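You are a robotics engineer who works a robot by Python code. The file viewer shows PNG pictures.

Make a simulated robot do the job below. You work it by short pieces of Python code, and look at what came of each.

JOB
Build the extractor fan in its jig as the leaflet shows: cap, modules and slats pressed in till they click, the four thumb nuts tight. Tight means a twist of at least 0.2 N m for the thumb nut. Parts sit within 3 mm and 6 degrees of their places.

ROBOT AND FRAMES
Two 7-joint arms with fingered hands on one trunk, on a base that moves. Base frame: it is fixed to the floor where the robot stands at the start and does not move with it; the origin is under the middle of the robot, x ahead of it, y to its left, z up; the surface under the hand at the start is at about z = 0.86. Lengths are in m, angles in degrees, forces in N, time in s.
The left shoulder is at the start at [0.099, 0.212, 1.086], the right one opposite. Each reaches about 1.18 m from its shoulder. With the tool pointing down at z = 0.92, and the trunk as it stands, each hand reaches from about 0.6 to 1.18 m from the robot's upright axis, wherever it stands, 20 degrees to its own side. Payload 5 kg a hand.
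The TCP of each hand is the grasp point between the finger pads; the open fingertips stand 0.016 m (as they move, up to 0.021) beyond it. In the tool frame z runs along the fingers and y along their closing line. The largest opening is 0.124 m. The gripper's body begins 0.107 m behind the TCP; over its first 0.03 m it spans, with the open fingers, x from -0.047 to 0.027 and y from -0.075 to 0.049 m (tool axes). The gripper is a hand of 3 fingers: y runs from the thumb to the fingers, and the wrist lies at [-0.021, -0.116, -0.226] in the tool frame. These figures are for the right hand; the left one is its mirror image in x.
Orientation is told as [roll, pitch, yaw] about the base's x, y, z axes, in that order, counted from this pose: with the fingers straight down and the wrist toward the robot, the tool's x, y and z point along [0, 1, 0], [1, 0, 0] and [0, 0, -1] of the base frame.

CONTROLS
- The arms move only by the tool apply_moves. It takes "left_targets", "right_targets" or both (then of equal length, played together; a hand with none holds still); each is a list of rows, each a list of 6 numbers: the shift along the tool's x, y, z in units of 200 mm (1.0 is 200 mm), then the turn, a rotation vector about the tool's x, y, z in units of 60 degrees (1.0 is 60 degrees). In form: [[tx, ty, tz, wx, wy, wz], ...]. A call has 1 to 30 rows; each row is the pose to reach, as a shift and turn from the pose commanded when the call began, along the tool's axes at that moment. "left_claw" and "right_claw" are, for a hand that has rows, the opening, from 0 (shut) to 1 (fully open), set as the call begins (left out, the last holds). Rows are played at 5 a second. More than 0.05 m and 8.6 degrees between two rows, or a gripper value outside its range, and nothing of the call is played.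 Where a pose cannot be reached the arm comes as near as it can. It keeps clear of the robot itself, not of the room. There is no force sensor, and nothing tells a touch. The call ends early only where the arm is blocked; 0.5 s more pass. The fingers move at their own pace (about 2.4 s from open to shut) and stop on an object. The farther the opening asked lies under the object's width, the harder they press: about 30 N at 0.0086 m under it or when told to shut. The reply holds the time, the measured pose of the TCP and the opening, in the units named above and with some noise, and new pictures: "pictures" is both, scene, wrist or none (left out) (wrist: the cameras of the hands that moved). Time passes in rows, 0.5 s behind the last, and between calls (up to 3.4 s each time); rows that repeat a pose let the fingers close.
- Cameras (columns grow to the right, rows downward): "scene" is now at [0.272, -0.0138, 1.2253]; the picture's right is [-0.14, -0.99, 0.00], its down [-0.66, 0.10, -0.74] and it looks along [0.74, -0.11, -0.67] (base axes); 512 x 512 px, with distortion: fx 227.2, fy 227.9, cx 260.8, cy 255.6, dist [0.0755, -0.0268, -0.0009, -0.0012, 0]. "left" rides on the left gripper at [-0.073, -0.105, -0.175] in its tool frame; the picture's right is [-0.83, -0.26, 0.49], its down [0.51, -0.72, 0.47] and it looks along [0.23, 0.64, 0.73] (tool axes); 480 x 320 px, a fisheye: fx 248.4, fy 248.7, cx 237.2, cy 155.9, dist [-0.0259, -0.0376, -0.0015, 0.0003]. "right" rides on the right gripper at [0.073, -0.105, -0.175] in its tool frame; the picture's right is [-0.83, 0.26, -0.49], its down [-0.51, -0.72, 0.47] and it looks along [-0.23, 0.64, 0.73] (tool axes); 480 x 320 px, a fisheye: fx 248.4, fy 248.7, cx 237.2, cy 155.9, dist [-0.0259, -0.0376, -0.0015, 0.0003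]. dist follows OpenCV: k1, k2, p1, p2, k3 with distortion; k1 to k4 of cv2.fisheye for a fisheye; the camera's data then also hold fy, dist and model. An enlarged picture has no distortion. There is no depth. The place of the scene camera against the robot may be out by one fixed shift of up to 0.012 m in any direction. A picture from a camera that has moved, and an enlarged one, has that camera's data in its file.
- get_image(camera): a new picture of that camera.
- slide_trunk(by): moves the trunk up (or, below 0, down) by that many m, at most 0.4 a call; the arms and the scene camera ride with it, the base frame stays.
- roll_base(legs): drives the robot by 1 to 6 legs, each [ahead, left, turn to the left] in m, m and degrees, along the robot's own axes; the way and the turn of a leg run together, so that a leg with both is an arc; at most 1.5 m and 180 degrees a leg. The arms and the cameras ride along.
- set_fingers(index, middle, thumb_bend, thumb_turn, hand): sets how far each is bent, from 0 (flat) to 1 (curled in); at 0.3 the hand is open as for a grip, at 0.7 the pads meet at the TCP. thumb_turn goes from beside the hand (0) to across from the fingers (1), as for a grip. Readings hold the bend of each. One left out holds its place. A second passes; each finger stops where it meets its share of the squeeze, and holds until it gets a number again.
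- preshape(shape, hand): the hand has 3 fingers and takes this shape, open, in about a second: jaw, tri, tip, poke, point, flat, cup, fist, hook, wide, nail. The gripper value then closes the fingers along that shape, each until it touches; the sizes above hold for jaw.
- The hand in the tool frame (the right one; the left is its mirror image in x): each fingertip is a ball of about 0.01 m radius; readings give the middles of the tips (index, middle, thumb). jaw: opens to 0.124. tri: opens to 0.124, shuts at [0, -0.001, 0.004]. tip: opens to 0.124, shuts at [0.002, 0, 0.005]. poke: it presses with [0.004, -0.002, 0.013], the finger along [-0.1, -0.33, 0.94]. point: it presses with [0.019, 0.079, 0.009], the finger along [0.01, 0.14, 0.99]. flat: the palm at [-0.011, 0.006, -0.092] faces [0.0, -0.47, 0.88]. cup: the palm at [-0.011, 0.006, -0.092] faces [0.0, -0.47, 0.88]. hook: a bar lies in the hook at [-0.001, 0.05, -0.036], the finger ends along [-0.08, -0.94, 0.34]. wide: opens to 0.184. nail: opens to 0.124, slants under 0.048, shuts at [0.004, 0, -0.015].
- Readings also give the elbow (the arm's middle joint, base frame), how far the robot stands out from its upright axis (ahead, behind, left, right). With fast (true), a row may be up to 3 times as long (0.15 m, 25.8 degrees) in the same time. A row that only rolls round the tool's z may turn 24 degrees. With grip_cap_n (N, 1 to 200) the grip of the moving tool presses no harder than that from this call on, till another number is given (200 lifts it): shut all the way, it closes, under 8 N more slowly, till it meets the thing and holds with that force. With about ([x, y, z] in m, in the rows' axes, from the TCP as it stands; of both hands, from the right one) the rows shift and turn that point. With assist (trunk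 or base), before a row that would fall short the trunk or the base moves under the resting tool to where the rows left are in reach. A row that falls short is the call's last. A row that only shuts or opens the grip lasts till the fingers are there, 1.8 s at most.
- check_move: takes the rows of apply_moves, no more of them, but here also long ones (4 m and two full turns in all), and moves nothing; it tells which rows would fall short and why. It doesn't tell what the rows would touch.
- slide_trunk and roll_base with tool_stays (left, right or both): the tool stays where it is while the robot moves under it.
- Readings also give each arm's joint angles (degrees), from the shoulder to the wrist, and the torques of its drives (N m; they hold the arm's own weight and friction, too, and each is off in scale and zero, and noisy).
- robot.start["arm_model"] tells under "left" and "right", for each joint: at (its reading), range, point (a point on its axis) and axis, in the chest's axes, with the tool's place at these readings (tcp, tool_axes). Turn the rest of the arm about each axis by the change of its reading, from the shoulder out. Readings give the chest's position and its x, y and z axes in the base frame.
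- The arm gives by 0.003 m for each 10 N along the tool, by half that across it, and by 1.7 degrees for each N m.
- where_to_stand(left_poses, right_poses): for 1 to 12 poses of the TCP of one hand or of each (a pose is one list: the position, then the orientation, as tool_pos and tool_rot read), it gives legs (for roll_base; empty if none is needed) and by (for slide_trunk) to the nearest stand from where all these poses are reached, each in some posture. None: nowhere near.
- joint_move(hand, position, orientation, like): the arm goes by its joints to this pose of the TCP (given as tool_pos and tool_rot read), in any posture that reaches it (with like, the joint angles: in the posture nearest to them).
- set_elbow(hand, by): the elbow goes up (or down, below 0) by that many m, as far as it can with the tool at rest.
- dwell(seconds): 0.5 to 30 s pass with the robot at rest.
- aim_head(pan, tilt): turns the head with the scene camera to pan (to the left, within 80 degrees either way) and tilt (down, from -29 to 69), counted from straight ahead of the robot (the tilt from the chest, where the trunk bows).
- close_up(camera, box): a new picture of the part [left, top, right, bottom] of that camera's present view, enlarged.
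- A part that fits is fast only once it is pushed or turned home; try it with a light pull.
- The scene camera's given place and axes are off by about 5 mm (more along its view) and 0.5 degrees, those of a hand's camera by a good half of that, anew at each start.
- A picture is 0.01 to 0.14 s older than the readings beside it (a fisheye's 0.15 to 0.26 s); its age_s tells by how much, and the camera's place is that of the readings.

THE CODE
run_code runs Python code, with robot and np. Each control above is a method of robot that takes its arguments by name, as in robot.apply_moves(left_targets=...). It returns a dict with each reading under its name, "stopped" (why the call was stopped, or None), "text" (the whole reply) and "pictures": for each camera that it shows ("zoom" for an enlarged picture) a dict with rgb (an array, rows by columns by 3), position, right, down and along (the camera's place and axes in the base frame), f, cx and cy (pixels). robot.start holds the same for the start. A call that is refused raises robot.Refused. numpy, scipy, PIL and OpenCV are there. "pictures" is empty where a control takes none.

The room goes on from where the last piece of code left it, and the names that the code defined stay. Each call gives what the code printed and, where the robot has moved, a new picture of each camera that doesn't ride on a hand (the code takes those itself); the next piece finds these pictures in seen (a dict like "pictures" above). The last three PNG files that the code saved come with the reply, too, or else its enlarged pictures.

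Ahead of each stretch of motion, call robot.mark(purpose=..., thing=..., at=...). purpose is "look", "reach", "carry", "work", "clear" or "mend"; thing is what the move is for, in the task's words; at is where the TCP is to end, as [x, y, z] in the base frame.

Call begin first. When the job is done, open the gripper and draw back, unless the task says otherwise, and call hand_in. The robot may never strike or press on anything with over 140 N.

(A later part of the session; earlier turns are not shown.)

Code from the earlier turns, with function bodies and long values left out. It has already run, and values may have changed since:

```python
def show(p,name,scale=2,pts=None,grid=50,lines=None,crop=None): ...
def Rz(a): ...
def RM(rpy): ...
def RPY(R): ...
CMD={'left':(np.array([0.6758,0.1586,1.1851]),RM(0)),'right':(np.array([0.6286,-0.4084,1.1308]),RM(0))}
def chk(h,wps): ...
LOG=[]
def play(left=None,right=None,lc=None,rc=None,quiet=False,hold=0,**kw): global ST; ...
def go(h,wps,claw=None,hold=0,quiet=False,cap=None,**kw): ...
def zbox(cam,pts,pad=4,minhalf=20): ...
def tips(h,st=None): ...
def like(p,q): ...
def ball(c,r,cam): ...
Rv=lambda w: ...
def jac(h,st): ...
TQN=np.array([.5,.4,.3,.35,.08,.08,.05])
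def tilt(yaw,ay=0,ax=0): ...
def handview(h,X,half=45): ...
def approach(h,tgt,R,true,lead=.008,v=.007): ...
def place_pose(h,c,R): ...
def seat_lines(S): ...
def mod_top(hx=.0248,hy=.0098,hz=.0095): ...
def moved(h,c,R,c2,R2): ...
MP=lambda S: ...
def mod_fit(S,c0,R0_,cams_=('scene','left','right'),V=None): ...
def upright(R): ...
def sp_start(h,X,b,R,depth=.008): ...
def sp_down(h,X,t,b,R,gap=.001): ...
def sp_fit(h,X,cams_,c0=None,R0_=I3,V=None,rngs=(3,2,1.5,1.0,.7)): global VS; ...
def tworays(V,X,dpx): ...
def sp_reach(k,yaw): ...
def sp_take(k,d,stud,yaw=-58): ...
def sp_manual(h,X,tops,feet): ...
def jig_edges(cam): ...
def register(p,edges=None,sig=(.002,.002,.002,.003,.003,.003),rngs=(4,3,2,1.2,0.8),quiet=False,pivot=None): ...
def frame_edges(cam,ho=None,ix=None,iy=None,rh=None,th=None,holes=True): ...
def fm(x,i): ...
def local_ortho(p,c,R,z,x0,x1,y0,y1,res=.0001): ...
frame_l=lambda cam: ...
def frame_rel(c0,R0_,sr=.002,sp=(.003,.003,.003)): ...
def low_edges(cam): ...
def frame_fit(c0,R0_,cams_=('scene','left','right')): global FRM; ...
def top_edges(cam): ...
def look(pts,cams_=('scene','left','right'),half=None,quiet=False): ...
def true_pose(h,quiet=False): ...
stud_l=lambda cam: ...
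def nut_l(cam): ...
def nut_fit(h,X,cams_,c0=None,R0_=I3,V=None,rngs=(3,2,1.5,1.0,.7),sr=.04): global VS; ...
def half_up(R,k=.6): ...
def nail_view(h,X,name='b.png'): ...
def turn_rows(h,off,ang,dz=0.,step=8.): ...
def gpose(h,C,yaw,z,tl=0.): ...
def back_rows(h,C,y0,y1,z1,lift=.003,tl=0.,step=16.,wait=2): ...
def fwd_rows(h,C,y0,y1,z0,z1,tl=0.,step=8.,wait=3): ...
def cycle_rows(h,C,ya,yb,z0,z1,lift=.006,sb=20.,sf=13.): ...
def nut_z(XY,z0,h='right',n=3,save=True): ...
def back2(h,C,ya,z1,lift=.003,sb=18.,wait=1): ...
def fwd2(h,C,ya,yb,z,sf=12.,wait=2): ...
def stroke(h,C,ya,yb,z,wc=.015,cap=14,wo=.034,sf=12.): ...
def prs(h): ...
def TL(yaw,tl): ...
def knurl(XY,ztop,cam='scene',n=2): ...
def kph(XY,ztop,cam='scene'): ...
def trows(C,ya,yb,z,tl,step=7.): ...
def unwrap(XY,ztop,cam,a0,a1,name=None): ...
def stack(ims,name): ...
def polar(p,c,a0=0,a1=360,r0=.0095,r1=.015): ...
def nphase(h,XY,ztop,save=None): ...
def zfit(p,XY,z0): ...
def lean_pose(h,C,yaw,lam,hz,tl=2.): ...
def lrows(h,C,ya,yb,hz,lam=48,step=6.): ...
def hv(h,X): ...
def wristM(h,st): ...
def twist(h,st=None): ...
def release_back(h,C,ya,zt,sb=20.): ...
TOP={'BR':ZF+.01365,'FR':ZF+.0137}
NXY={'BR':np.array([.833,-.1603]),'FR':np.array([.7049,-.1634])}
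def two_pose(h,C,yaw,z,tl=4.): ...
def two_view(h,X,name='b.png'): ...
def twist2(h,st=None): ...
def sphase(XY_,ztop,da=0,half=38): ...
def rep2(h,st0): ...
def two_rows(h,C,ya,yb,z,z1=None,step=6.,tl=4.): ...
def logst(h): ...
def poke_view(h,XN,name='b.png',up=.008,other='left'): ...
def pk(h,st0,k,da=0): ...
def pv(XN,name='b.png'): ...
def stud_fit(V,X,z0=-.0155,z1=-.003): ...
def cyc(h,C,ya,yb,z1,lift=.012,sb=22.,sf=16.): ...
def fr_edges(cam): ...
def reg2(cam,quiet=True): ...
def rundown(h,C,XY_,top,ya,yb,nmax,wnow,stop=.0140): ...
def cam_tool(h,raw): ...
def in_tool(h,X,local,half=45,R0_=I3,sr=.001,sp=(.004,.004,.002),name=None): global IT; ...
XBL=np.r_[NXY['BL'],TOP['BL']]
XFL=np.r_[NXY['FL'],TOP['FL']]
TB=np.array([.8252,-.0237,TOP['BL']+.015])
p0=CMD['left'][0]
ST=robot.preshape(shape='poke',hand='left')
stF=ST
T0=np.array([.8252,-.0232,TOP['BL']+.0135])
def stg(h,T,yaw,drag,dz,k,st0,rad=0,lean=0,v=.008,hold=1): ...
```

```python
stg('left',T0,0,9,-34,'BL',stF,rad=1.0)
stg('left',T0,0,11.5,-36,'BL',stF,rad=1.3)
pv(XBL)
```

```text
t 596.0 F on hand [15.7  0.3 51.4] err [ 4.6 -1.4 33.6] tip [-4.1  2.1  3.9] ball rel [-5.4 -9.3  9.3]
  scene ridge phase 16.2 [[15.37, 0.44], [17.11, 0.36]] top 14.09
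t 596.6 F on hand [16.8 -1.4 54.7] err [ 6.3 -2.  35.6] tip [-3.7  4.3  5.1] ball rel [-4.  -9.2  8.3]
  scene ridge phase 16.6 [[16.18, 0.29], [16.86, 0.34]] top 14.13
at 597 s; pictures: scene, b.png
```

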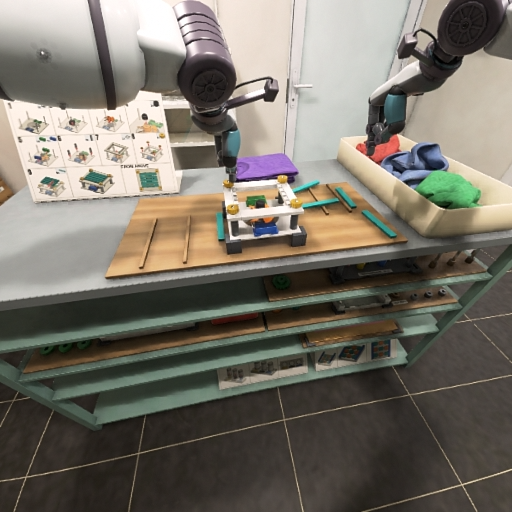

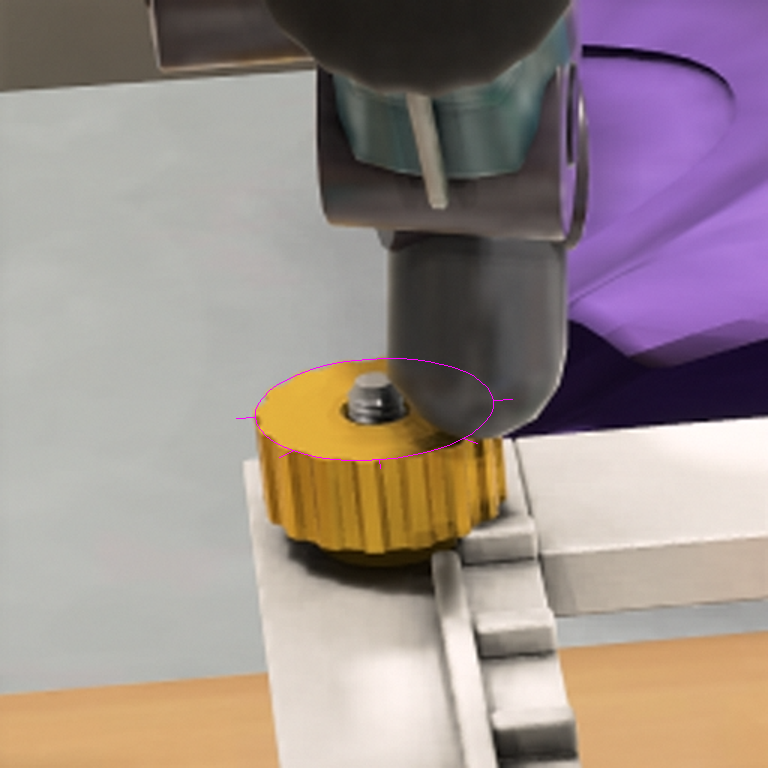

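```python
stg('left',T0,0,14.5,-38,'BL',stF,rad=1.5)
stg('left',T0,0,17,-39,'BL',stF,rad=1.7)
pv(XBL)
```

```text
t 597.5 F on hand [18.9 -2.8 58.1] err [ 6.6 -3.3 37.8] tip [-3.6  6.5  5.4] ball rel [ -4.4 -10.2   8.4]
  scene ridge phase 14.9 [[14.46, 0.24], [15.26, 0.31]] top 14.11
t 598.4 F on hand [21.5 -2.6 59.3] err [ 7.  -3.5 38.5] tip [-3.6  6.5  5.4] ball rel [ -6.5 -10.2   8. ]
  scene ridge phase 7.2 [[7.47, 0.35], [6.86, 0.35]] top 14.13
at 598 s; pictures: scene, b.png
```

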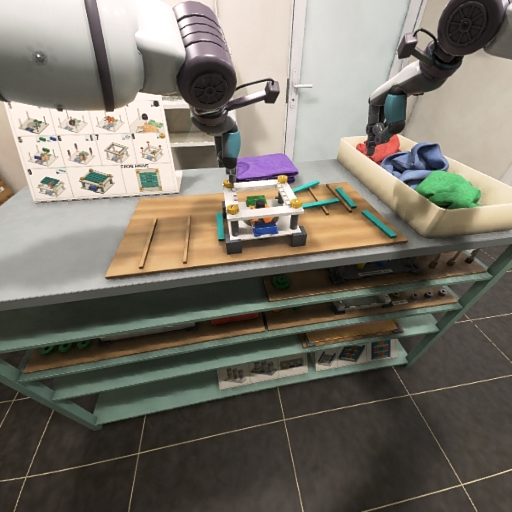

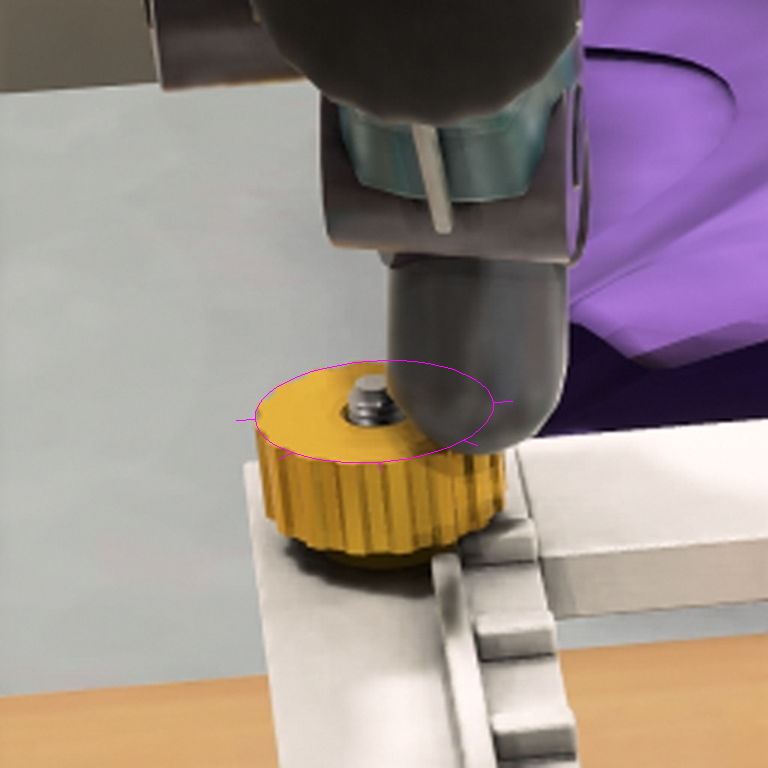

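```python
stg('left',T0,0,19.3,-39.8,'BL',stF,rad=2.0)
sphase(NXY['BL'],TOP['BL'])
pv(XBL)
print(ST['left_tool_rot'])
```

```text
t 599.1 F on hand [24.9 -3.4 59.1] err [ 7.9 -4.2 39.7] tip [-3.6  6.5  5.4] ball rel [ -7.9 -10.6   8.5]
  scene ridge phase 1.7 [[2.07, 0.4], [1.39, 0.47]] top 14.05
  scene ridge phase 1.8 [[2.16, 0.41], [1.4, 0.47]] top 14.05
[-1.4, -3.6, 0.4]
at 599 s; pictures: scene, b.png
```

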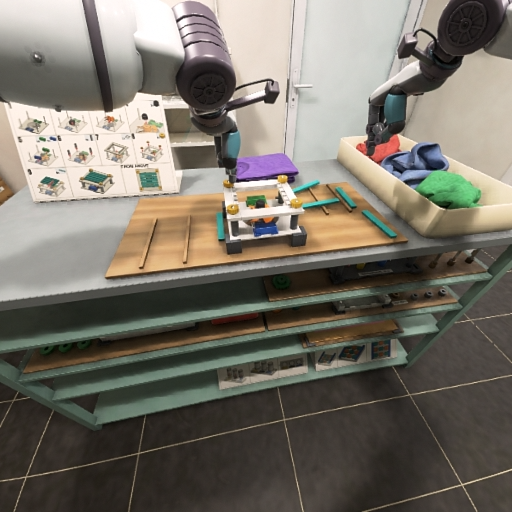

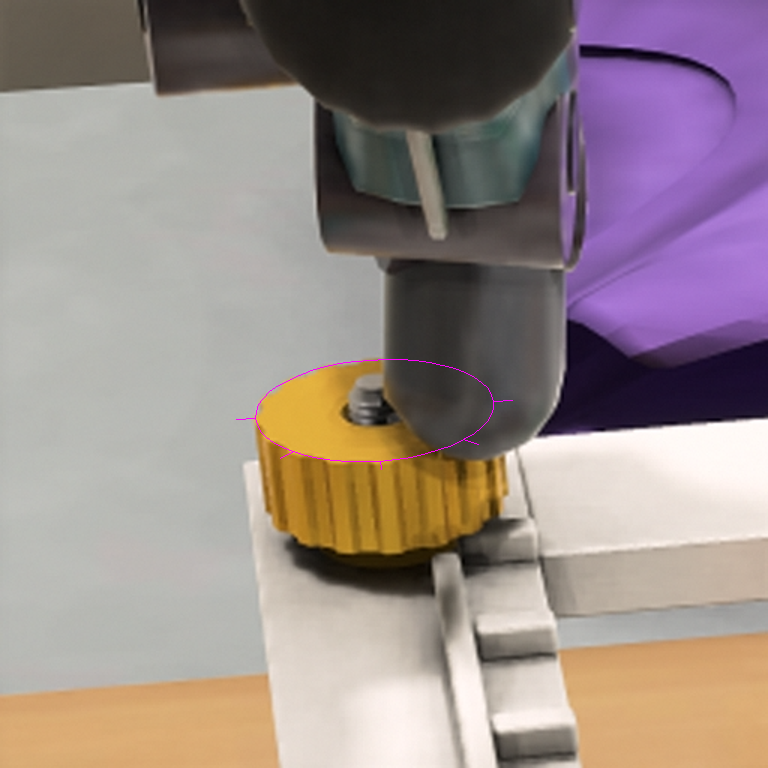

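```python
robot.mark(purpose='clear',thing='back-left thumb nut',at=(T0+[-.007,0,.025]).tolist())
go('left',[(T0+[-.007,0,-.002],0),(T0+[-.007,0,.025],0)],v=.02,blend=.006)
sphase(NXY['BL'],TOP['BL'])
for yF in (60,70,80,90):
    pa=CMD['left'][0]; pb=XFL+[.01,0,.04]
    w=[(pa+(pb-pa)*t,yF*t) for t in np.linspace(.1,1,10)]+[(XFL+[0.01,-.005,.01],yF),(XFL+[0.005,-.02,-.025],yF)]
    print(yF,chk('left',w).split('\n')[0][:230])
```

```text
left pos [ 0.8185 -0.0252  1.0197] rot [0.0, -0.1, 0.3] err mm [ 0.3 -2.   2.6] deg [ 0.  -0.1  0.3] w 0.0 tips [[-0.0053, 0.0005, 0.0036], [0.0133, -0.0038, -0.0565], [-0.0077, -0.0054, -0.0505]]
   q [153.9, 25.4, -107.8, 97.8, 78.2, -69.9, 76.0] tq [39.88, 1.9, 13.32, -6.05, -0.97, 0.11, 0.61]
t 600.6 stopped None chest [0.0819, 0.0004, 1.1018]
  scene ridge phase 0.4 [[0.9, 0.43], [22.28, 0.4]] top 14.20
60 every row is in reach
70 every row is in reach
80 every row is in reach
90 every row is in reach
at 601 s; pictures: scene, 2421_zoom.png, 2423_zoom.png
```

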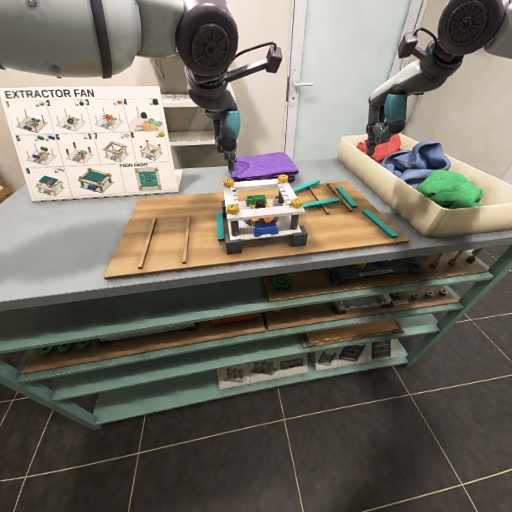

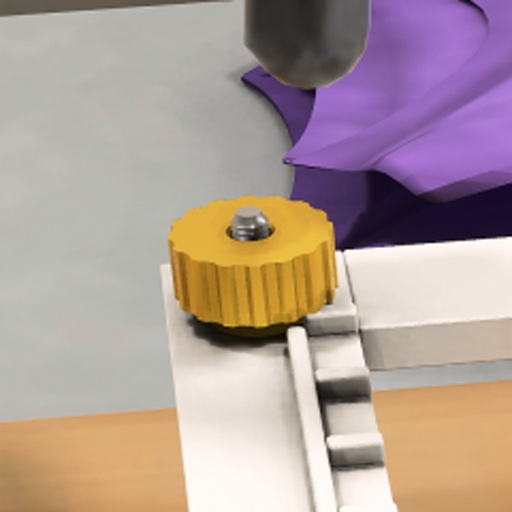

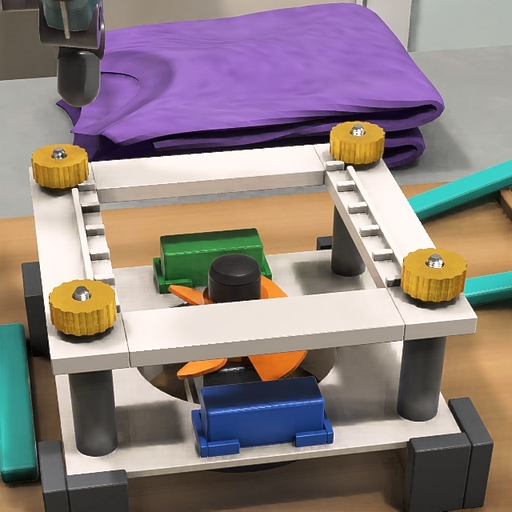

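```python
yF=80; R=RM(yF)
TF=XFL-R[:,0]*.0052-R[:,1]*.0018+[0,0,.0135]
robot.mark(purpose='reach',thing='front-left thumb nut',at=TF.tolist())
go('left',[(TF+[0,0,.026],yF),(TF+[0,0,.005],yF,.01)],blend=.012,w=8,hold=2)
prs('left'); stF=ST
a,b=poke_view('left',XFL,other='right')
print('ball in tool axes',(R.T@(tips('left')[0]-XFL)*1000).round(1)); sphase(NXY['FL'],TOP['FL'])
```

```text
left pos [ 0.7068 -0.0263  0.9969] rot [0.1, 0.1, 80.4] err mm [ 0.8 -1.7 -0. ] deg [-0.1  0.1  0.4] w 0.0 tips [[-0.0053, 0.0005, 0.0036], [0.0133, -0.0038, -0.0565], [-0.0077, -0.0054, -0.0505]]
   q [155.2, 11.3, -109.0, 94.1, 102.5, -110.2, 153.7] tq [38.97, 6.71, 11.35, -6.15, -0.53, -1.06, 0.61]
t 603.9 stopped None chest [0.083, -0.0002, 1.0985]
t 603.9 err [ 0.8 -1.7 -0. ] [0.1, 0.1, 80.4] w 0.0 tips [[-5.3, 0.5, 3.6], [-7.7, -5.4, -50.5]]
reg scene [-1.1 -0.9  1.5] right [ 1.5 -0.7  1.2] index ball rel. nut top [10.9, -4.8, 14.8]
ball in tool axes [-11.6  -2.8 -14.8]
  scene ridge phase 8.9 [[8.75, 0.31], [8.99, 0.38]] top 13.96
at 604 s; pictures: scene, b.png
```

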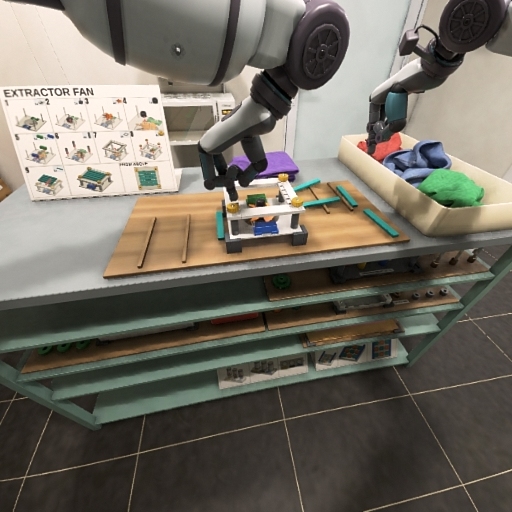

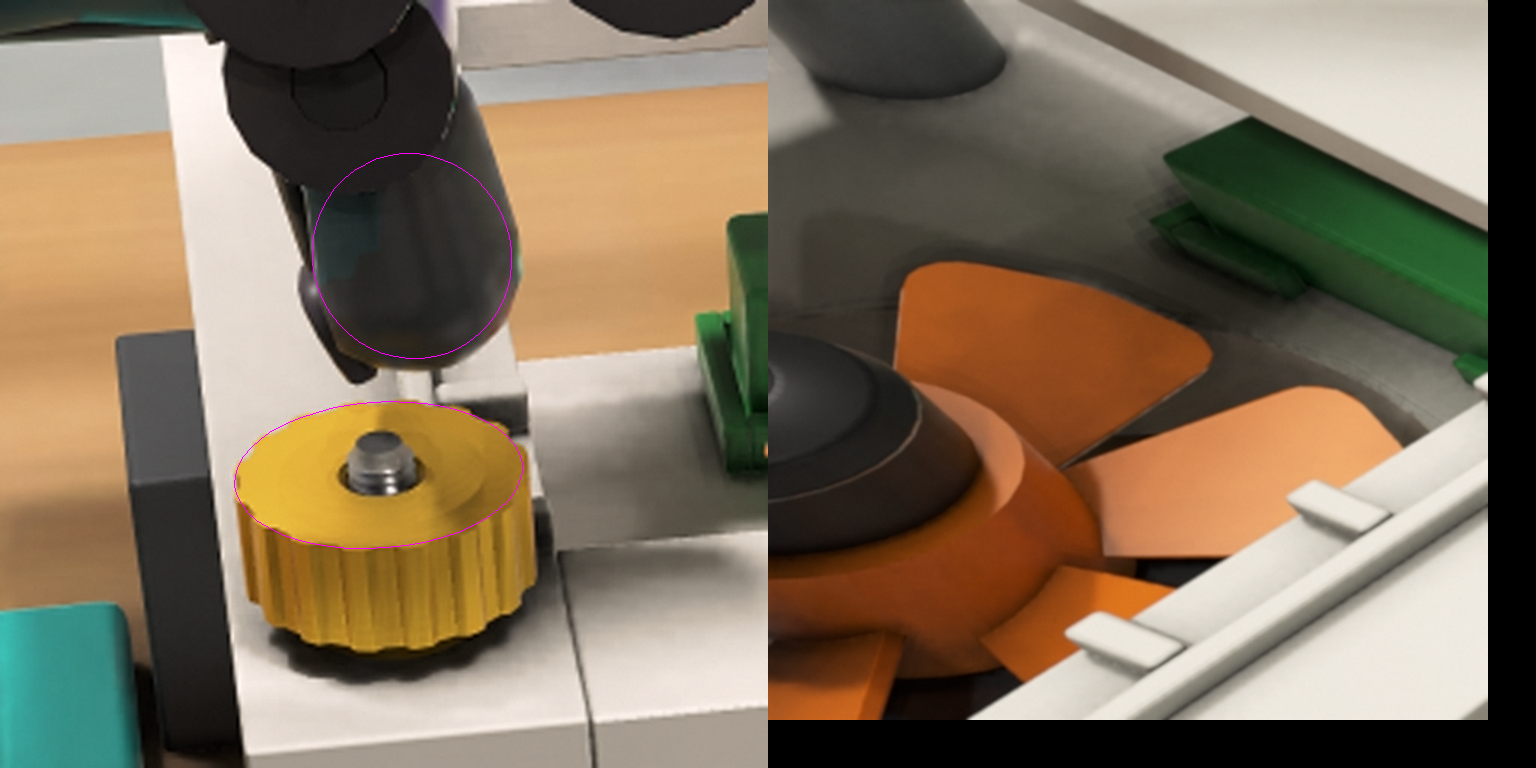

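```python
TF=TF+R[:,0]*.0013+R[:,1]*.0025
robot.mark(purpose='work',thing='front-left thumb nut (tighten)',at=(TF-R[:,1]*.018).tolist())
go('left',[(TF+[0,0,.002],yF),(TF+[0,0,-.008],yF)],v=.006,blend=.002,hold=1,quiet=True,cap=200)
pk('left',stF,'FL'); print('ball in tool axes',(R.T@(tips('left')[0]-XFL)*1000).round(1))
pv(XFL)
```

```text
t 605.0 F on hand [ 4.7  2.5 18.4] err [ 1.1 -0.7  8. ] tip [-6.1  0.4  4. ] ball rel [11.2 -1.3  9.5]
  scene ridge phase 8.2 [[8.05, 0.4], [8.37, 0.36]] top 13.91
ball in tool axes [-11.3   0.6  -9.5]
at 605 s; pictures: scene, b.png
```

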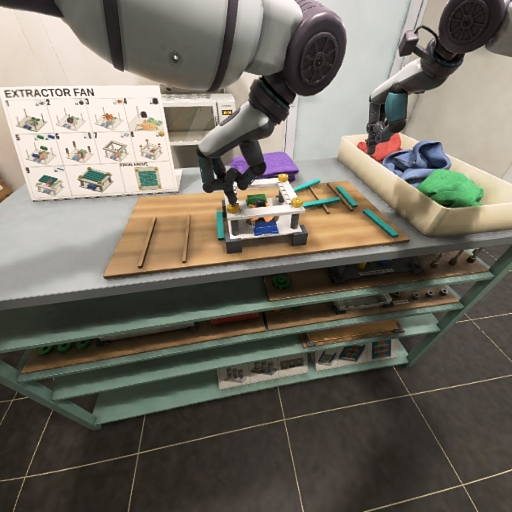

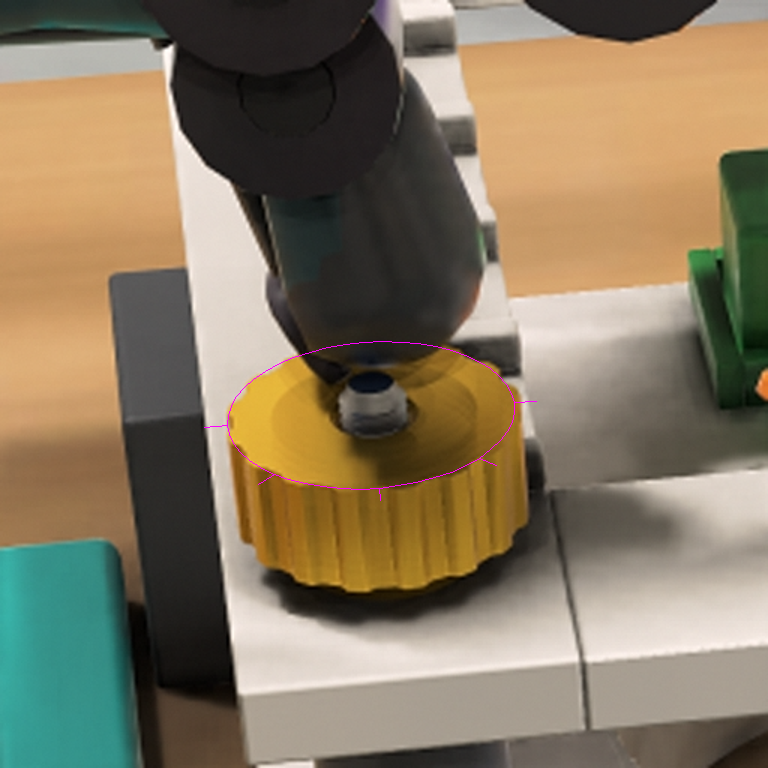

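```python
stg('left',TF,yF,4.5,-26,'FL',stF,rad=.5)
stg('left',TF,yF,8.5,-31,'FL',stF,rad=1.0)
pv(XFL)
```

```text
t 606.3 F on hand [11.3  8.3 52.5] err [ 0.3  1.2 25.5] tip [-5.4  1.   3.9] ball rel [ 8.6 -3.   9.2]
  scene ridge phase 8.4 [[8.71, 0.29], [8.09, 0.37]] top 13.89
t 606.8 F on hand [16. 11. 64.] err [ 2.8  4.6 30.6] tip [-3.4  1.6  4.5] ball rel [ 8.1 -2.5  8.7]
  scene ridge phase 8.3 [[8.23, 0.27], [8.4, 0.35]] top 13.94
at 607 s; pictures: scene, b.png
```

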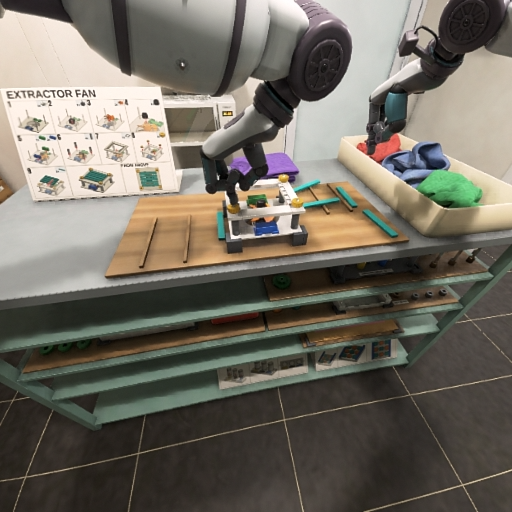

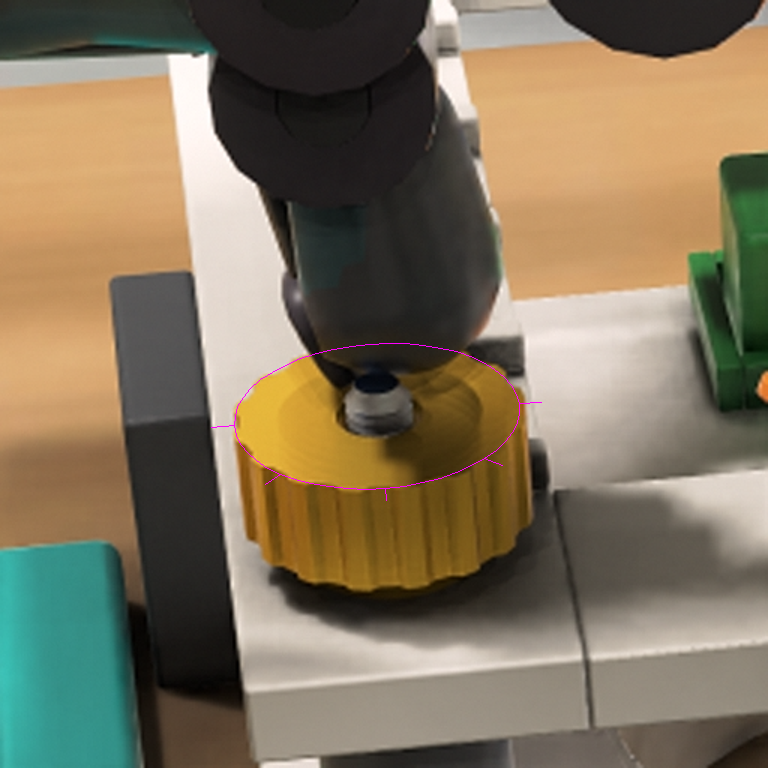

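```python
print(TQN)
np.set_printoptions(linewidth=200,suppress=True)
LS=[(c,s) for c,s in LOG if 'left' in c and s['clock']>591]
for c,s in LS:
    print(s['clock'],np.array(s['left_joint torques']).round(2),s['left_tool_rot'],((np.array(s['left_tool_pos'])-c['left'][0])*1000).round(1),s['left_fingertips'][0],s['left_bend'][0],s['chest position'])
print(jac('left',LS[3][1])[:3].round(3)); print(jac('left',LS[-1][1])[:3].round(3))
```

```text
[0.5  0.4  0.3  0.35 0.08 0.08 0.05]
591.8 [40.72  1.82 13.28 -6.1  -0.89  0.25  0.64] [0.0, 0.0, 0.2] [ 1.7 -0.3  1.4] [-0.0053, 0.0008, 0.0047] 0.71 [0.0827, -0.0006, 1.1002]
592.9 [31.65  0.55  7.66 -2.65  0.41 -0.38  0.47] [-0.3, -0.5, 0.2] [ 1.2 -1.1  9.1] [-0.0045, 0.0009, 0.0044] 0.71 [0.0809, 0.0, 1.0993]
594.2 [10.48 -5.2  -6.62  7.71  4.91 -1.66 -0.11] [-0.9, -1.9, 0.3] [ 3.5 -2.2 26.6] [-0.0041, 0.0021, 0.0039] 0.7 [0.079, 0.0008, 1.1001]
595.1 [ 5.69 -7.61 -8.69 10.59  6.43 -1.65 -0.35] [-1.0, -2.4, 0.4] [ 3.7 -2.2 29.5] [-0.0041, 0.0021, 0.0039] 0.7 [0.0786, 0.0009, 1.1011]
596.0 [  1.86  -7.41 -12.1   13.19   7.45  -2.29  -0.49] [-1.2, -2.6, 0.4] [ 4.6 -1.4 33.6] [-0.0041, 0.0021, 0.0039] 0.7 [0.0776, 0.0005, 1.1029]
596.6 [ -0.64  -7.04 -14.4   13.63   8.01  -2.8   -0.67] [-1.3, -2.9, 0.3] [ 6.3 -2.  35.6] [-0.0037, 0.0043, 0.0051] 0.68 [0.0773, 0.0002, 1.1029]
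597.5 [ -3.11  -7.38 -16.6   14.7    8.83  -3.25  -0.83] [-1.4, -3.5, 0.3] [ 6.6 -3.3 37.8] [-0.0036, 0.0065, 0.0054] 0.66 [0.0772, 0.0001, 1.1029]
598.4 [ -4.06  -8.67 -16.9   16.21   9.54  -3.3   -0.81] [-1.3, -3.5, 0.4] [ 7.  -3.5 38.5] [-0.0036, 0.0065, 0.0054] 0.67 [0.0773, 0.0001, 1.1029]
599.1 [ -4.57  -8.04 -16.91  17.84  10.16  -3.43  -0.97] [-1.4, -3.6, 0.4] [ 7.9 -4.2 39.7] [-0.0036, 0.0065, 0.0054] 0.67 [0.0776, 0.0002, 1.1029]
600.6 [39.88  1.9  13.32 -6.05 -0.97  0.11  0.61] [0.0, -0.1, 0.3] [ 0.3 -2.   2.6] [-0.0053, 0.0005, 0.0036] 0.71 [0.0819, 0.0004, 1.1018]
603.9 [38.97  6.71 11.35 -6.15 -0.53 -1.06  0.61] [0.1, 0.1, 80.4] [ 0.8 -1.7 -0. ] [-0.0053, 0.0005, 0.0036] 0.71 [0.083, -0.0002, 1.0985]
605.0 [27.25  1.42  6.44 -1.85  1.94  0.88  0.07] [-0.6, -0.1, 80.2] [ 1.1 -0.7  8. ] [-0.0061, 0.0004, 0.004] 0.71 [0.0804, 0.001, 1.0987]
606.3 [ 6.76 -6.31 -2.16  7.07  6.25  5.11 -0.9 ] [-1.9, -0.7, 80.5] [ 0.3  1.2 25.5] [-0.0054, 0.001, 0.0039] 0.71 [0.0795, 0.0012, 1.0991]
606.8 [-0.2  -9.91 -4.48 11.4   8.36  6.6  -1.33] [-2.2, -0.9, 80.6] [ 2.8  4.6 30.6] [-0.0034, 0.0016, 0.0045] 0.7 [0.0791, 0.0016, 1.0992]
[[ 0.099  0.213 -0.052 -0.462 -0.196  0.028  0.017]
 [ 0.     0.61  -0.369 -0.212 -0.061 -0.245 -0.043]
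 [ 0.728  0.105  0.509 -0.216 -0.104  0.043  0.014]]
[[ 0.095  0.21  -0.094 -0.357 -0.236  0.07   0.045]
 [ 0.001  0.49  -0.369 -0.037 -0.042 -0.224  0.01 ]
 [ 0.61   0.115  0.324 -0.179 -0.074 -0.098  0.015]]
at 607 s; pictures: none, as the robot has not moved
```

```python
def force2(h,st0,st1=None):
    st1=st1 or ST; J=jac(h,st1); Rh=RM(st1[h+'_tool_rot']); t=np.array(st1[h+'_fingertips'][0]); r=Rh@(t+[.001 if h=='left' else -.001,.0057,.0095])
    Jp=J[:3]+np.cross(J[3:].T,r).T; dt=np.array(st1[h+'_joint torques'])-np.array(st0[h+'_joint torques'])
    sg=np.sqrt(TQN**2+(.03*dt)**2); F=np.linalg.lstsq(-Jp.T/sg[:,None],dt/sg,rcond=None)[0]; return F,dt+Jp.T@F
for c,s in LS[1:9]: print(s['clock'],*[x.round(1) for x in force2('left',LS[0][1],s)])
RS=[(c,s) for c,s in LOG if 'right' in c and s.get('right_shape')=='poke']
for i0,ii in ((1,range(2,8)),(9,range(10,15)),(15,range(16,24))):
    for i in ii: print('R',RS[i][1]['clock'],*[x.round(1) for x in force2('right',RS[i0][1],RS[i][1])])
def stx(h,T,O,d,k,st0,hold=1):
    go(h,[(T+np.array(d)*1e-3,O)],v=.008,hold=hold,quiet=True,cap=200); F,res=force2(h,st0)
    print('t',ST['clock'],d,'F on hand',F.round(1),'tip',(np.array(ST[h+'_fingertips'])[0]*1000).round(1),'ball rel',((tips(h)[0]-np.r_[NXY[k],TOP[k]])*1000).round(1)); sphase(NXY[k],TOP[k]); return F
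print(force2('left',stF)[0])
stx('left',TF,yF,(3,-11,-30.5),'FL',stF)
pv(XFL)
```

```text
592.9 [ 0.9 -0.  11.5] [-0.5  0.1  0.2  0.5 -0.1 -0.   0. ]
594.2 [ 8.3  1.3 40. ] [ 0.2 -0.2 -0.1  1.1 -0.4 -0.  -0. ]
595.1 [12.3  2.3 45.7] [-0.  -0.5  0.1  0.4 -0.4  0.  -0.1]
596.0 [14.8  1.  50.8] [ 0.2 -0.1 -0.2  1.  -0.4  0.  -0. ]
596.6 [15.5 -0.7 54. ] [ 0.2 -0.2 -0.1  0.8 -0.5  0.  -0.1]
597.5 [17.3 -1.8 57.4] [ 0.3 -0.5 -0.1  0.4 -0.6  0.  -0.1]
598.4 [20.  -1.6 58.6] [ 0.5 -0.9 -0.   0.3 -0.7 -0.1 -0.1]
599.1 [23.2 -2.5 58.1] [-0.1 -0.2  0.   0.8 -0.6  0.  -0.1]
R 412.0 [ 0.8 -1.6 11.6] [-0.5 -0.8 -0.   0.2 -0.   0.1  0. ]
R 413.0 [-1.1 -7.6 34.4] [ 1.4  0.1 -0.5  0.6 -0.1 -0.1 -0.1]
R 413.9 [-2.1 -9.9 50.2] [ 1.8  0.4 -0.3  0.9 -0.2 -0.3 -0.1]
R 414.6 [ -0.7 -13.6  52.9] [ 1.5 -0.1 -0.5  0.7 -0.2 -0.  -0.1]
R 415.3 [  3.3 -15.8  50.5] [ 0.8  0.3 -0.   0.8 -0.2 -0.2 -0. ]
R 416.1 [ -0.6 -17.5  51.6] [ 1.  -0.3 -0.4  0.7 -0.1 -0.   0.1]
R 420.1 [ 2.  -1.6  7.4] [-0.2  0.7  0.3 -0.1  0.  -0.  -0. ]
R 421.2 [  2.6 -10.7  48.2] [ 1.2 -0.2 -0.5  0.2 -0.  -0.   0. ]
R 421.9 [  4.  -15.5  61.2] [ 1.8 -0.3 -0.7  0.6 -0.1 -0.   0.1]
R 422.4 [  3.5 -18.1  65.2] [ 2.3 -0.3 -0.8  0.4  0.1 -0.1  0.1]
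R 423.4 [ 1.7 -1.1  6.2] [ 0.2  1.   0.2 -0.3  0.  -0.1 -0.1]
R 426.4 [ 0.6 -0.2  7.5] [ 0.4 -0.5 -0.4 -0.  -0.   0.  -0. ]
R 427.2 [ 0.5 -2.4 19.3] [ 0.6 -0.8 -0.6 -0.6  0.   0.   0. ]
R 427.7 [ 0.2 -3.6 24. ] [ 0.8 -1.  -0.8 -0.4 -0.1  0.  -0.1]
R 428.6 [ 3.3 -8.4 39.6] [ 1.5 -0.9 -1.1 -0.  -0.1  0.1 -0. ]
R 429.5 [  3.8 -12.4  48.5] [ 2.1 -0.4 -0.8  0.5 -0.2 -0.  -0. ]
R 430.2 [  2.6 -17.5  53.1] [ 2.4 -0.7 -0.9 -0.  -0.   0.   0. ]
R 430.7 [  4.8 -19.3  51.2] [ 2.1 -0.6 -0.7  0.4 -0.2  0.   0. ]
R 431.4 [  4.8 -20.3  53.1] [ 2.1 -1.1 -0.8  0.6 -0.1  0.1  0.1]
[15.3862  9.979  63.7298]
t 607.7 (3, -11, -30.5) F on hand [-0.6 12.2 59.8] tip [-3.7  4.6  4.4] ball rel [10.  -3.5  9.6]
  scene ridge phase 8.5 [[8.75, 0.23], [8.38, 0.34]] top 13.93
at 608 s; pictures: scene, b.png
```

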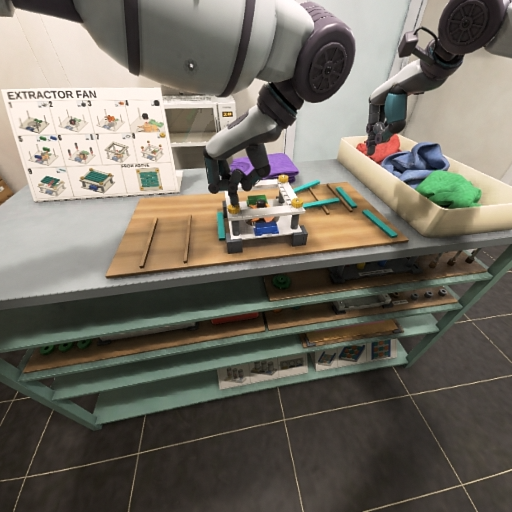

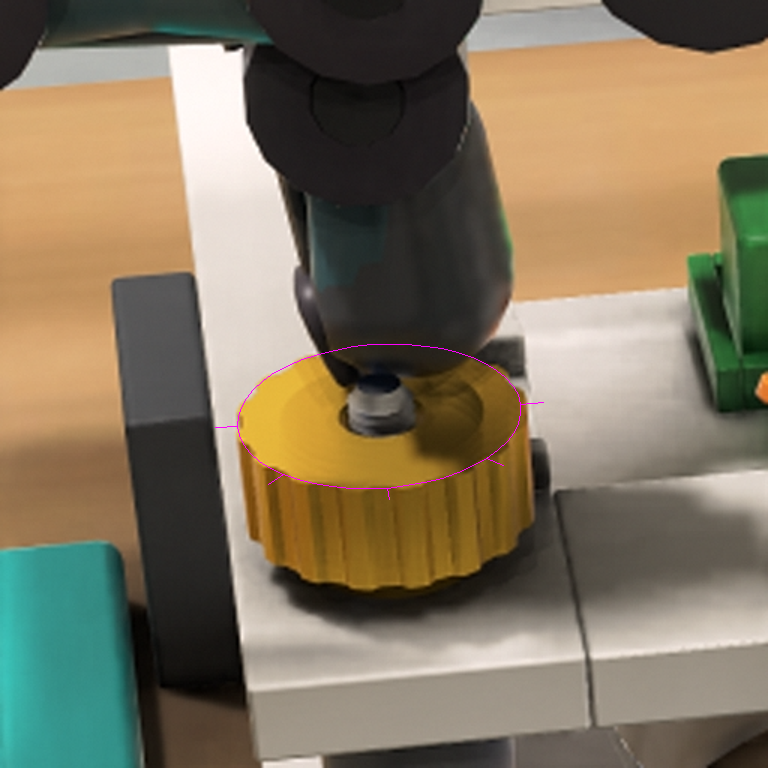

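```python
stx('left',TF,yF,(2.6,-14.5,-30.8),'FL',stF)
stx('left',TF,yF,(2.3,-18,-31.2),'FL',stF)
pv(XFL)
```

```text
t 608.6 (2.6, -14.5, -30.8) F on hand [-1.8 14.7 60.1] tip [-4.3  6.2  6.4] ball rel [10.2 -3.3  8.6]
  scene ridge phase 7.8 [[7.25, 0.11], [7.91, 0.35]] top 13.99
t 609.5 (2.3, -18, -31.2) F on hand [ 0.5 20.6 60.7] tip [-4.1  5.4  4.3] ball rel [ 9.5 -6.6 10.4]
  scene ridge phase 7.2 [[6.41, 0.09], [7.35, 0.35]] top 13.95
at 609 s; pictures: scene, b.png
```

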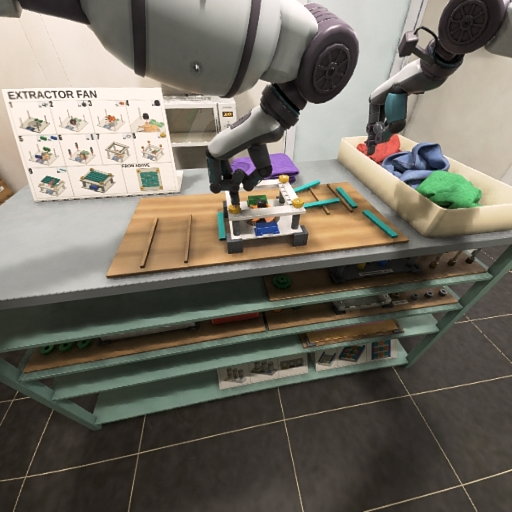

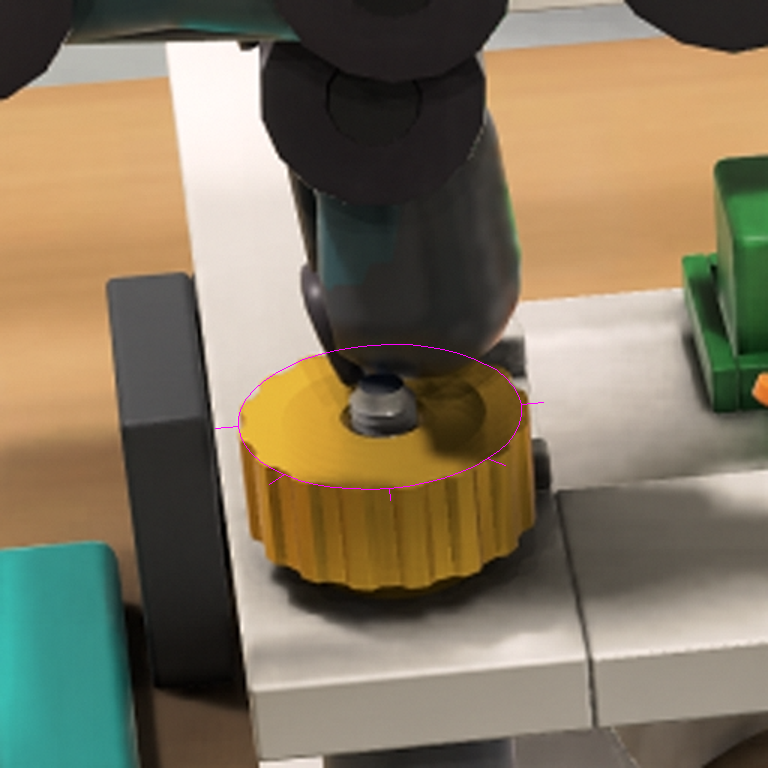

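```python
OL=RM(yF)@Rv(np.radians([0,4,0]))
print(chk('left',[(TF+np.array((3.3,-19.5,-31))*1e-3,OL)]).split('\n')[0])
stx('left',TF,OL,(3.3,-18.5,-30.6),'FL',stF)
pv(XFL)
```

```text
every row is in reach
t 610.4 (3.3, -18.5, -30.6) F on hand [-0.8 24.4 59.7] tip [-4.2  4.6  5.7] ball rel [ 9.7 -3.3  8.2]
  scene ridge phase 6.2 [[6.39, 0.41], [6.0, 0.36]] top 13.92
at 610 s; pictures: scene, b.png
```

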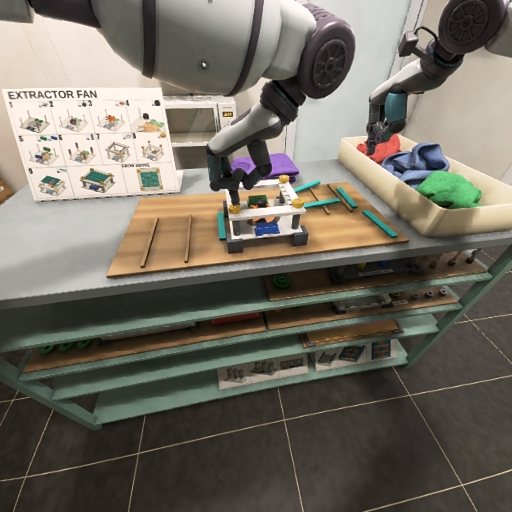

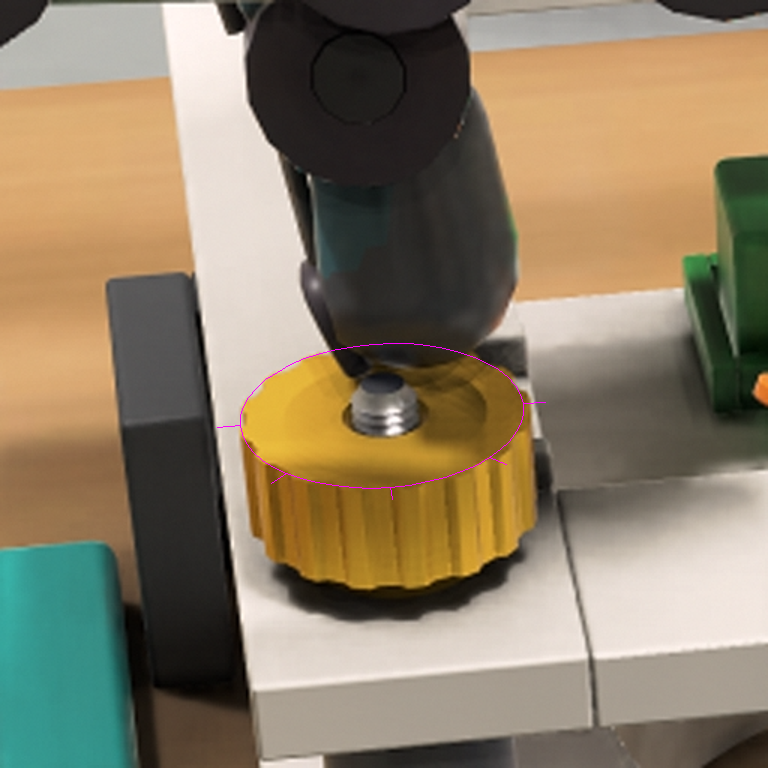

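```python
nT=np.array([-.006,.0103,.015])
def yaw_about_nail(h,deg,nT,dp=(0,0,0),n=3):
    p0,R0_=CMD[h]; rows=[]
    for t in np.linspace(0,1,n+1)[1:]:
        R1=Rz(deg*t)@R0_; rows.append((p0+(R0_-R1)@nT+np.array(dp)*1e-3*t,R1))
    return rows
print(Rz(90).round(2))
rows=yaw_about_nail('left',-10,nT,dp=(0,.5,0))
print((rows[-1][0]-TF)*1000,RPY(rows[-1][1]))
play(left=rows,hold=1,quiet=True,grip_cap_n=200)
print(force2('left',stF)[0].round(1),ST['left_fingertips'][0],ST['left_tool_rot']); sphase(NXY['FL'],TOP['FL'])
pv(XFL)
```

```text
[[ 0. -1.  0.]
 [ 1.  0.  0.]
 [ 0.  0.  1.]]
[  1.7886 -16.7037 -30.6   ] [ 4.  0. 70.]
[ 3.1 29.8 58.7] [-0.0051, -0.0039, 0.0024] [2.6, -1.0, 71.2]
  scene ridge phase 14.8 [[15.28, 0.37], [14.22, 0.33]] top 13.90
at 612 s; pictures: scene, b.png
```

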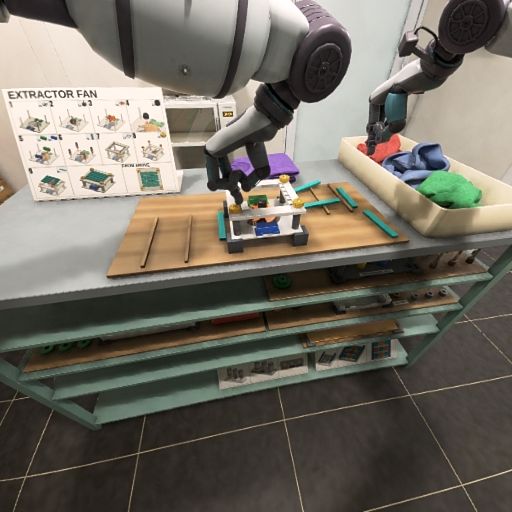

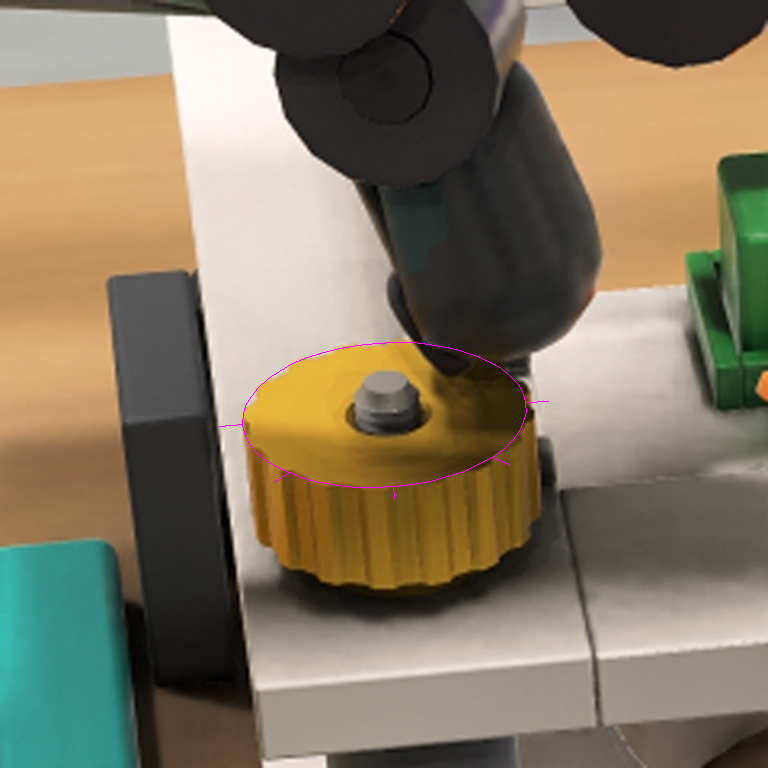

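```python
LS=[(c,s) for c,s in LOG if 'left' in c and s['clock']>603]
for c,s in LS:
    print(s['clock'],np.array(s['left_joint torques']).round(2),s['left_tool_rot'],'err',((np.array(s['left_tool_pos'])-c['left'][0])*1000).round(1),'pos',((np.array(s['left_tool_pos'])-XFL)*1000).round(1),s['left_fingertips'][0],s['left_bend'][0],s['left_joint angles'])
print(force2('left',stF))
q=reg2('scene'); a=like(zbox('scene',[XFL+[0,-.01,.04]],minhalf=32),q); show(a,'a.png',1.6,lines=[ball(tips('left')[0],.0087,a['position'])],grid=0)
```

```text
603.9 [38.97  6.71 11.35 -6.15 -0.53 -1.06  0.61] [0.1, 0.1, 80.4] err [ 0.8 -1.7 -0. ] pos [ 5.6 -4.4 18.5] [-0.0053, 0.0005, 0.0036] 0.71 [155.2, 11.3, -109.0, 94.1, 102.5, -110.2, 153.7]
605.0 [27.25  1.42  6.44 -1.85  1.94  0.88  0.07] [-0.6, -0.1, 80.2] err [ 1.1 -0.7  8. ] pos [ 5.1 -0.7 13.5] [-0.0061, 0.0004, 0.004] 0.71 [154.8, 11.7, -109.2, 94.8, 101.8, -109.9, 154.3]
606.3 [ 6.76 -6.31 -2.16  7.07  6.25  5.11 -0.9 ] [-1.9, -0.7, 80.5] err [ 0.3  1.2 25.5] pos [ 3.  -3.1 13. ] [-0.0054, 0.001, 0.0039] 0.71 [154.6, 11.3, -109.2, 95.0, 100.8, -110.0, 155.5]
606.8 [-0.2  -9.91 -4.48 11.4   8.36  6.6  -1.33] [-2.2, -0.9, 80.6] err [ 2.8  4.6 30.6] pos [ 4.3 -3.6 13.1] [-0.0034, 0.0016, 0.0045] 0.7 [154.6, 11.0, -109.2, 95.0, 100.6, -110.1, 156.0]
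607.7 [ 3.23 -6.35 -2.93  4.55  4.6   8.31 -0.53] [-1.7, -1.5, 80.6] err [-1.5  3.5 30.8] pos [ 5.5 -7.5 13.8] [-0.0037, 0.0046, 0.0044] 0.68 [154.7, 9.9, -109.9, 93.8, 101.2, -110.1, 155.3]
608.6 [ 3.27 -7.88 -2.05  4.28  4.52  9.03 -0.51] [-1.5, -1.7, 80.7] err [-1.8  5.6 32. ] pos [ 4.8 -8.9 14.7] [-0.0043, 0.0062, 0.0064] 0.67 [154.6, 9.6, -109.9, 93.4, 101.2, -110.4, 155.2]
609.5 [  2.5  -11.08   0.56   5.78   5.32  10.38  -0.68] [-1.5, -1.9, 80.8] err [-1.8  6.6 32.2] pos [  4.5 -11.4  14.5] [-0.0041, 0.0054, 0.0043] 0.67 [154.6, 9.3, -109.9, 93.3, 101.2, -110.6, 155.3]
610.4 [  4.31 -13.19   2.07   4.76   4.79  11.34  -0.45] [2.5, -1.8, 80.5] err [-2.3 11.1 31.1] pos [ 5.  -7.4 14. ] [-0.0042, 0.0046, 0.0057] 0.68 [153.7, 8.7, -109.7, 90.2, 103.0, -112.5, 151.6]
611.7 [  2.98 -16.72   3.55   7.25   5.9   11.01  -0.43] [2.6, -1.0, 71.2] err [ 0.2 11.6 28.4] pos [ 6.  -5.1 11.3] [-0.0051, -0.0039, 0.0024] 0.72 [154.0, 10.9, -108.9, 94.4, 98.3, -109.6, 144.7]
(array([ 3.0894, 29.829 , 58.7443]), array([ 0.6936, -1.3981, -0.1322,  0.5762, -0.2071, -0.3284,  0.0033]))
at 612 s; pictures: a.png
```

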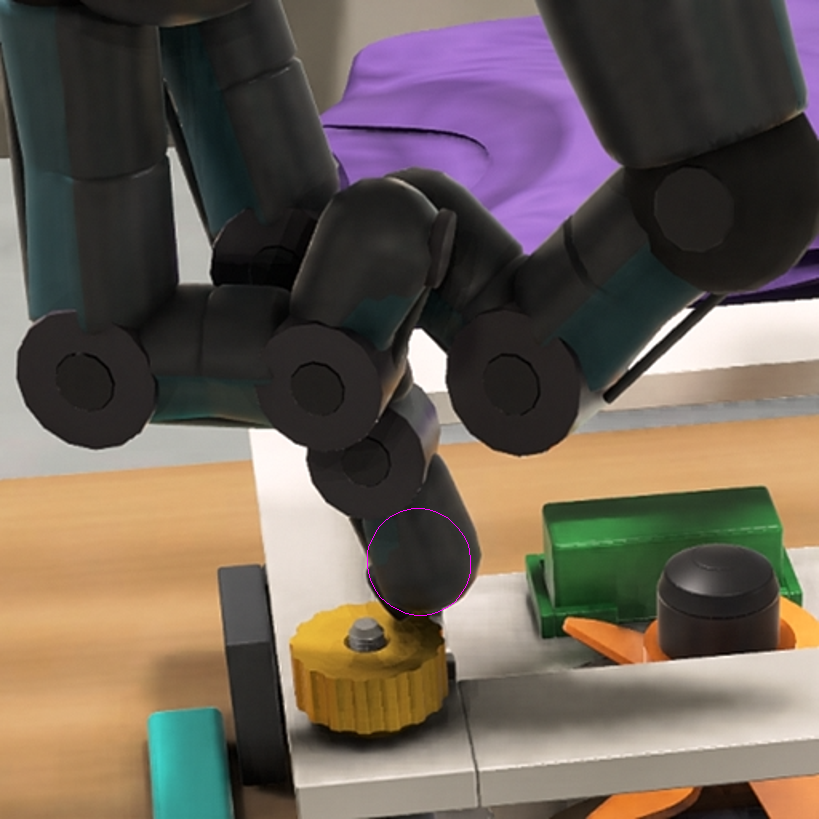

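```python
for i in range(8): sphase(NXY['FL'],TOP['FL'])
pv(XFL)
```

```text
scene ridge phase 14.8 [[15.36, 0.36], [14.25, 0.34]] top 13.90
  scene ridge phase 14.9 [[15.4, 0.38], [14.22, 0.34]] top 13.90
  scene ridge phase 14.8 [[15.33, 0.35], [14.24, 0.34]] top 13.90
  scene ridge phase 14.8 [[15.32, 0.37], [14.23, 0.34]] top 13.90
  scene ridge phase 14.8 [[15.27, 0.38], [14.23, 0.34]] top 13.90
  scene ridge phase 14.8 [[15.27, 0.37], [14.24, 0.34]] top 13.90
  scene ridge phase 14.8 [[15.28, 0.37], [14.24, 0.34]] top 13.90
  scene ridge phase 14.9 [[15.46, 0.38], [14.24, 0.34]] top 13.90
at 612 s; pictures: b.png
```

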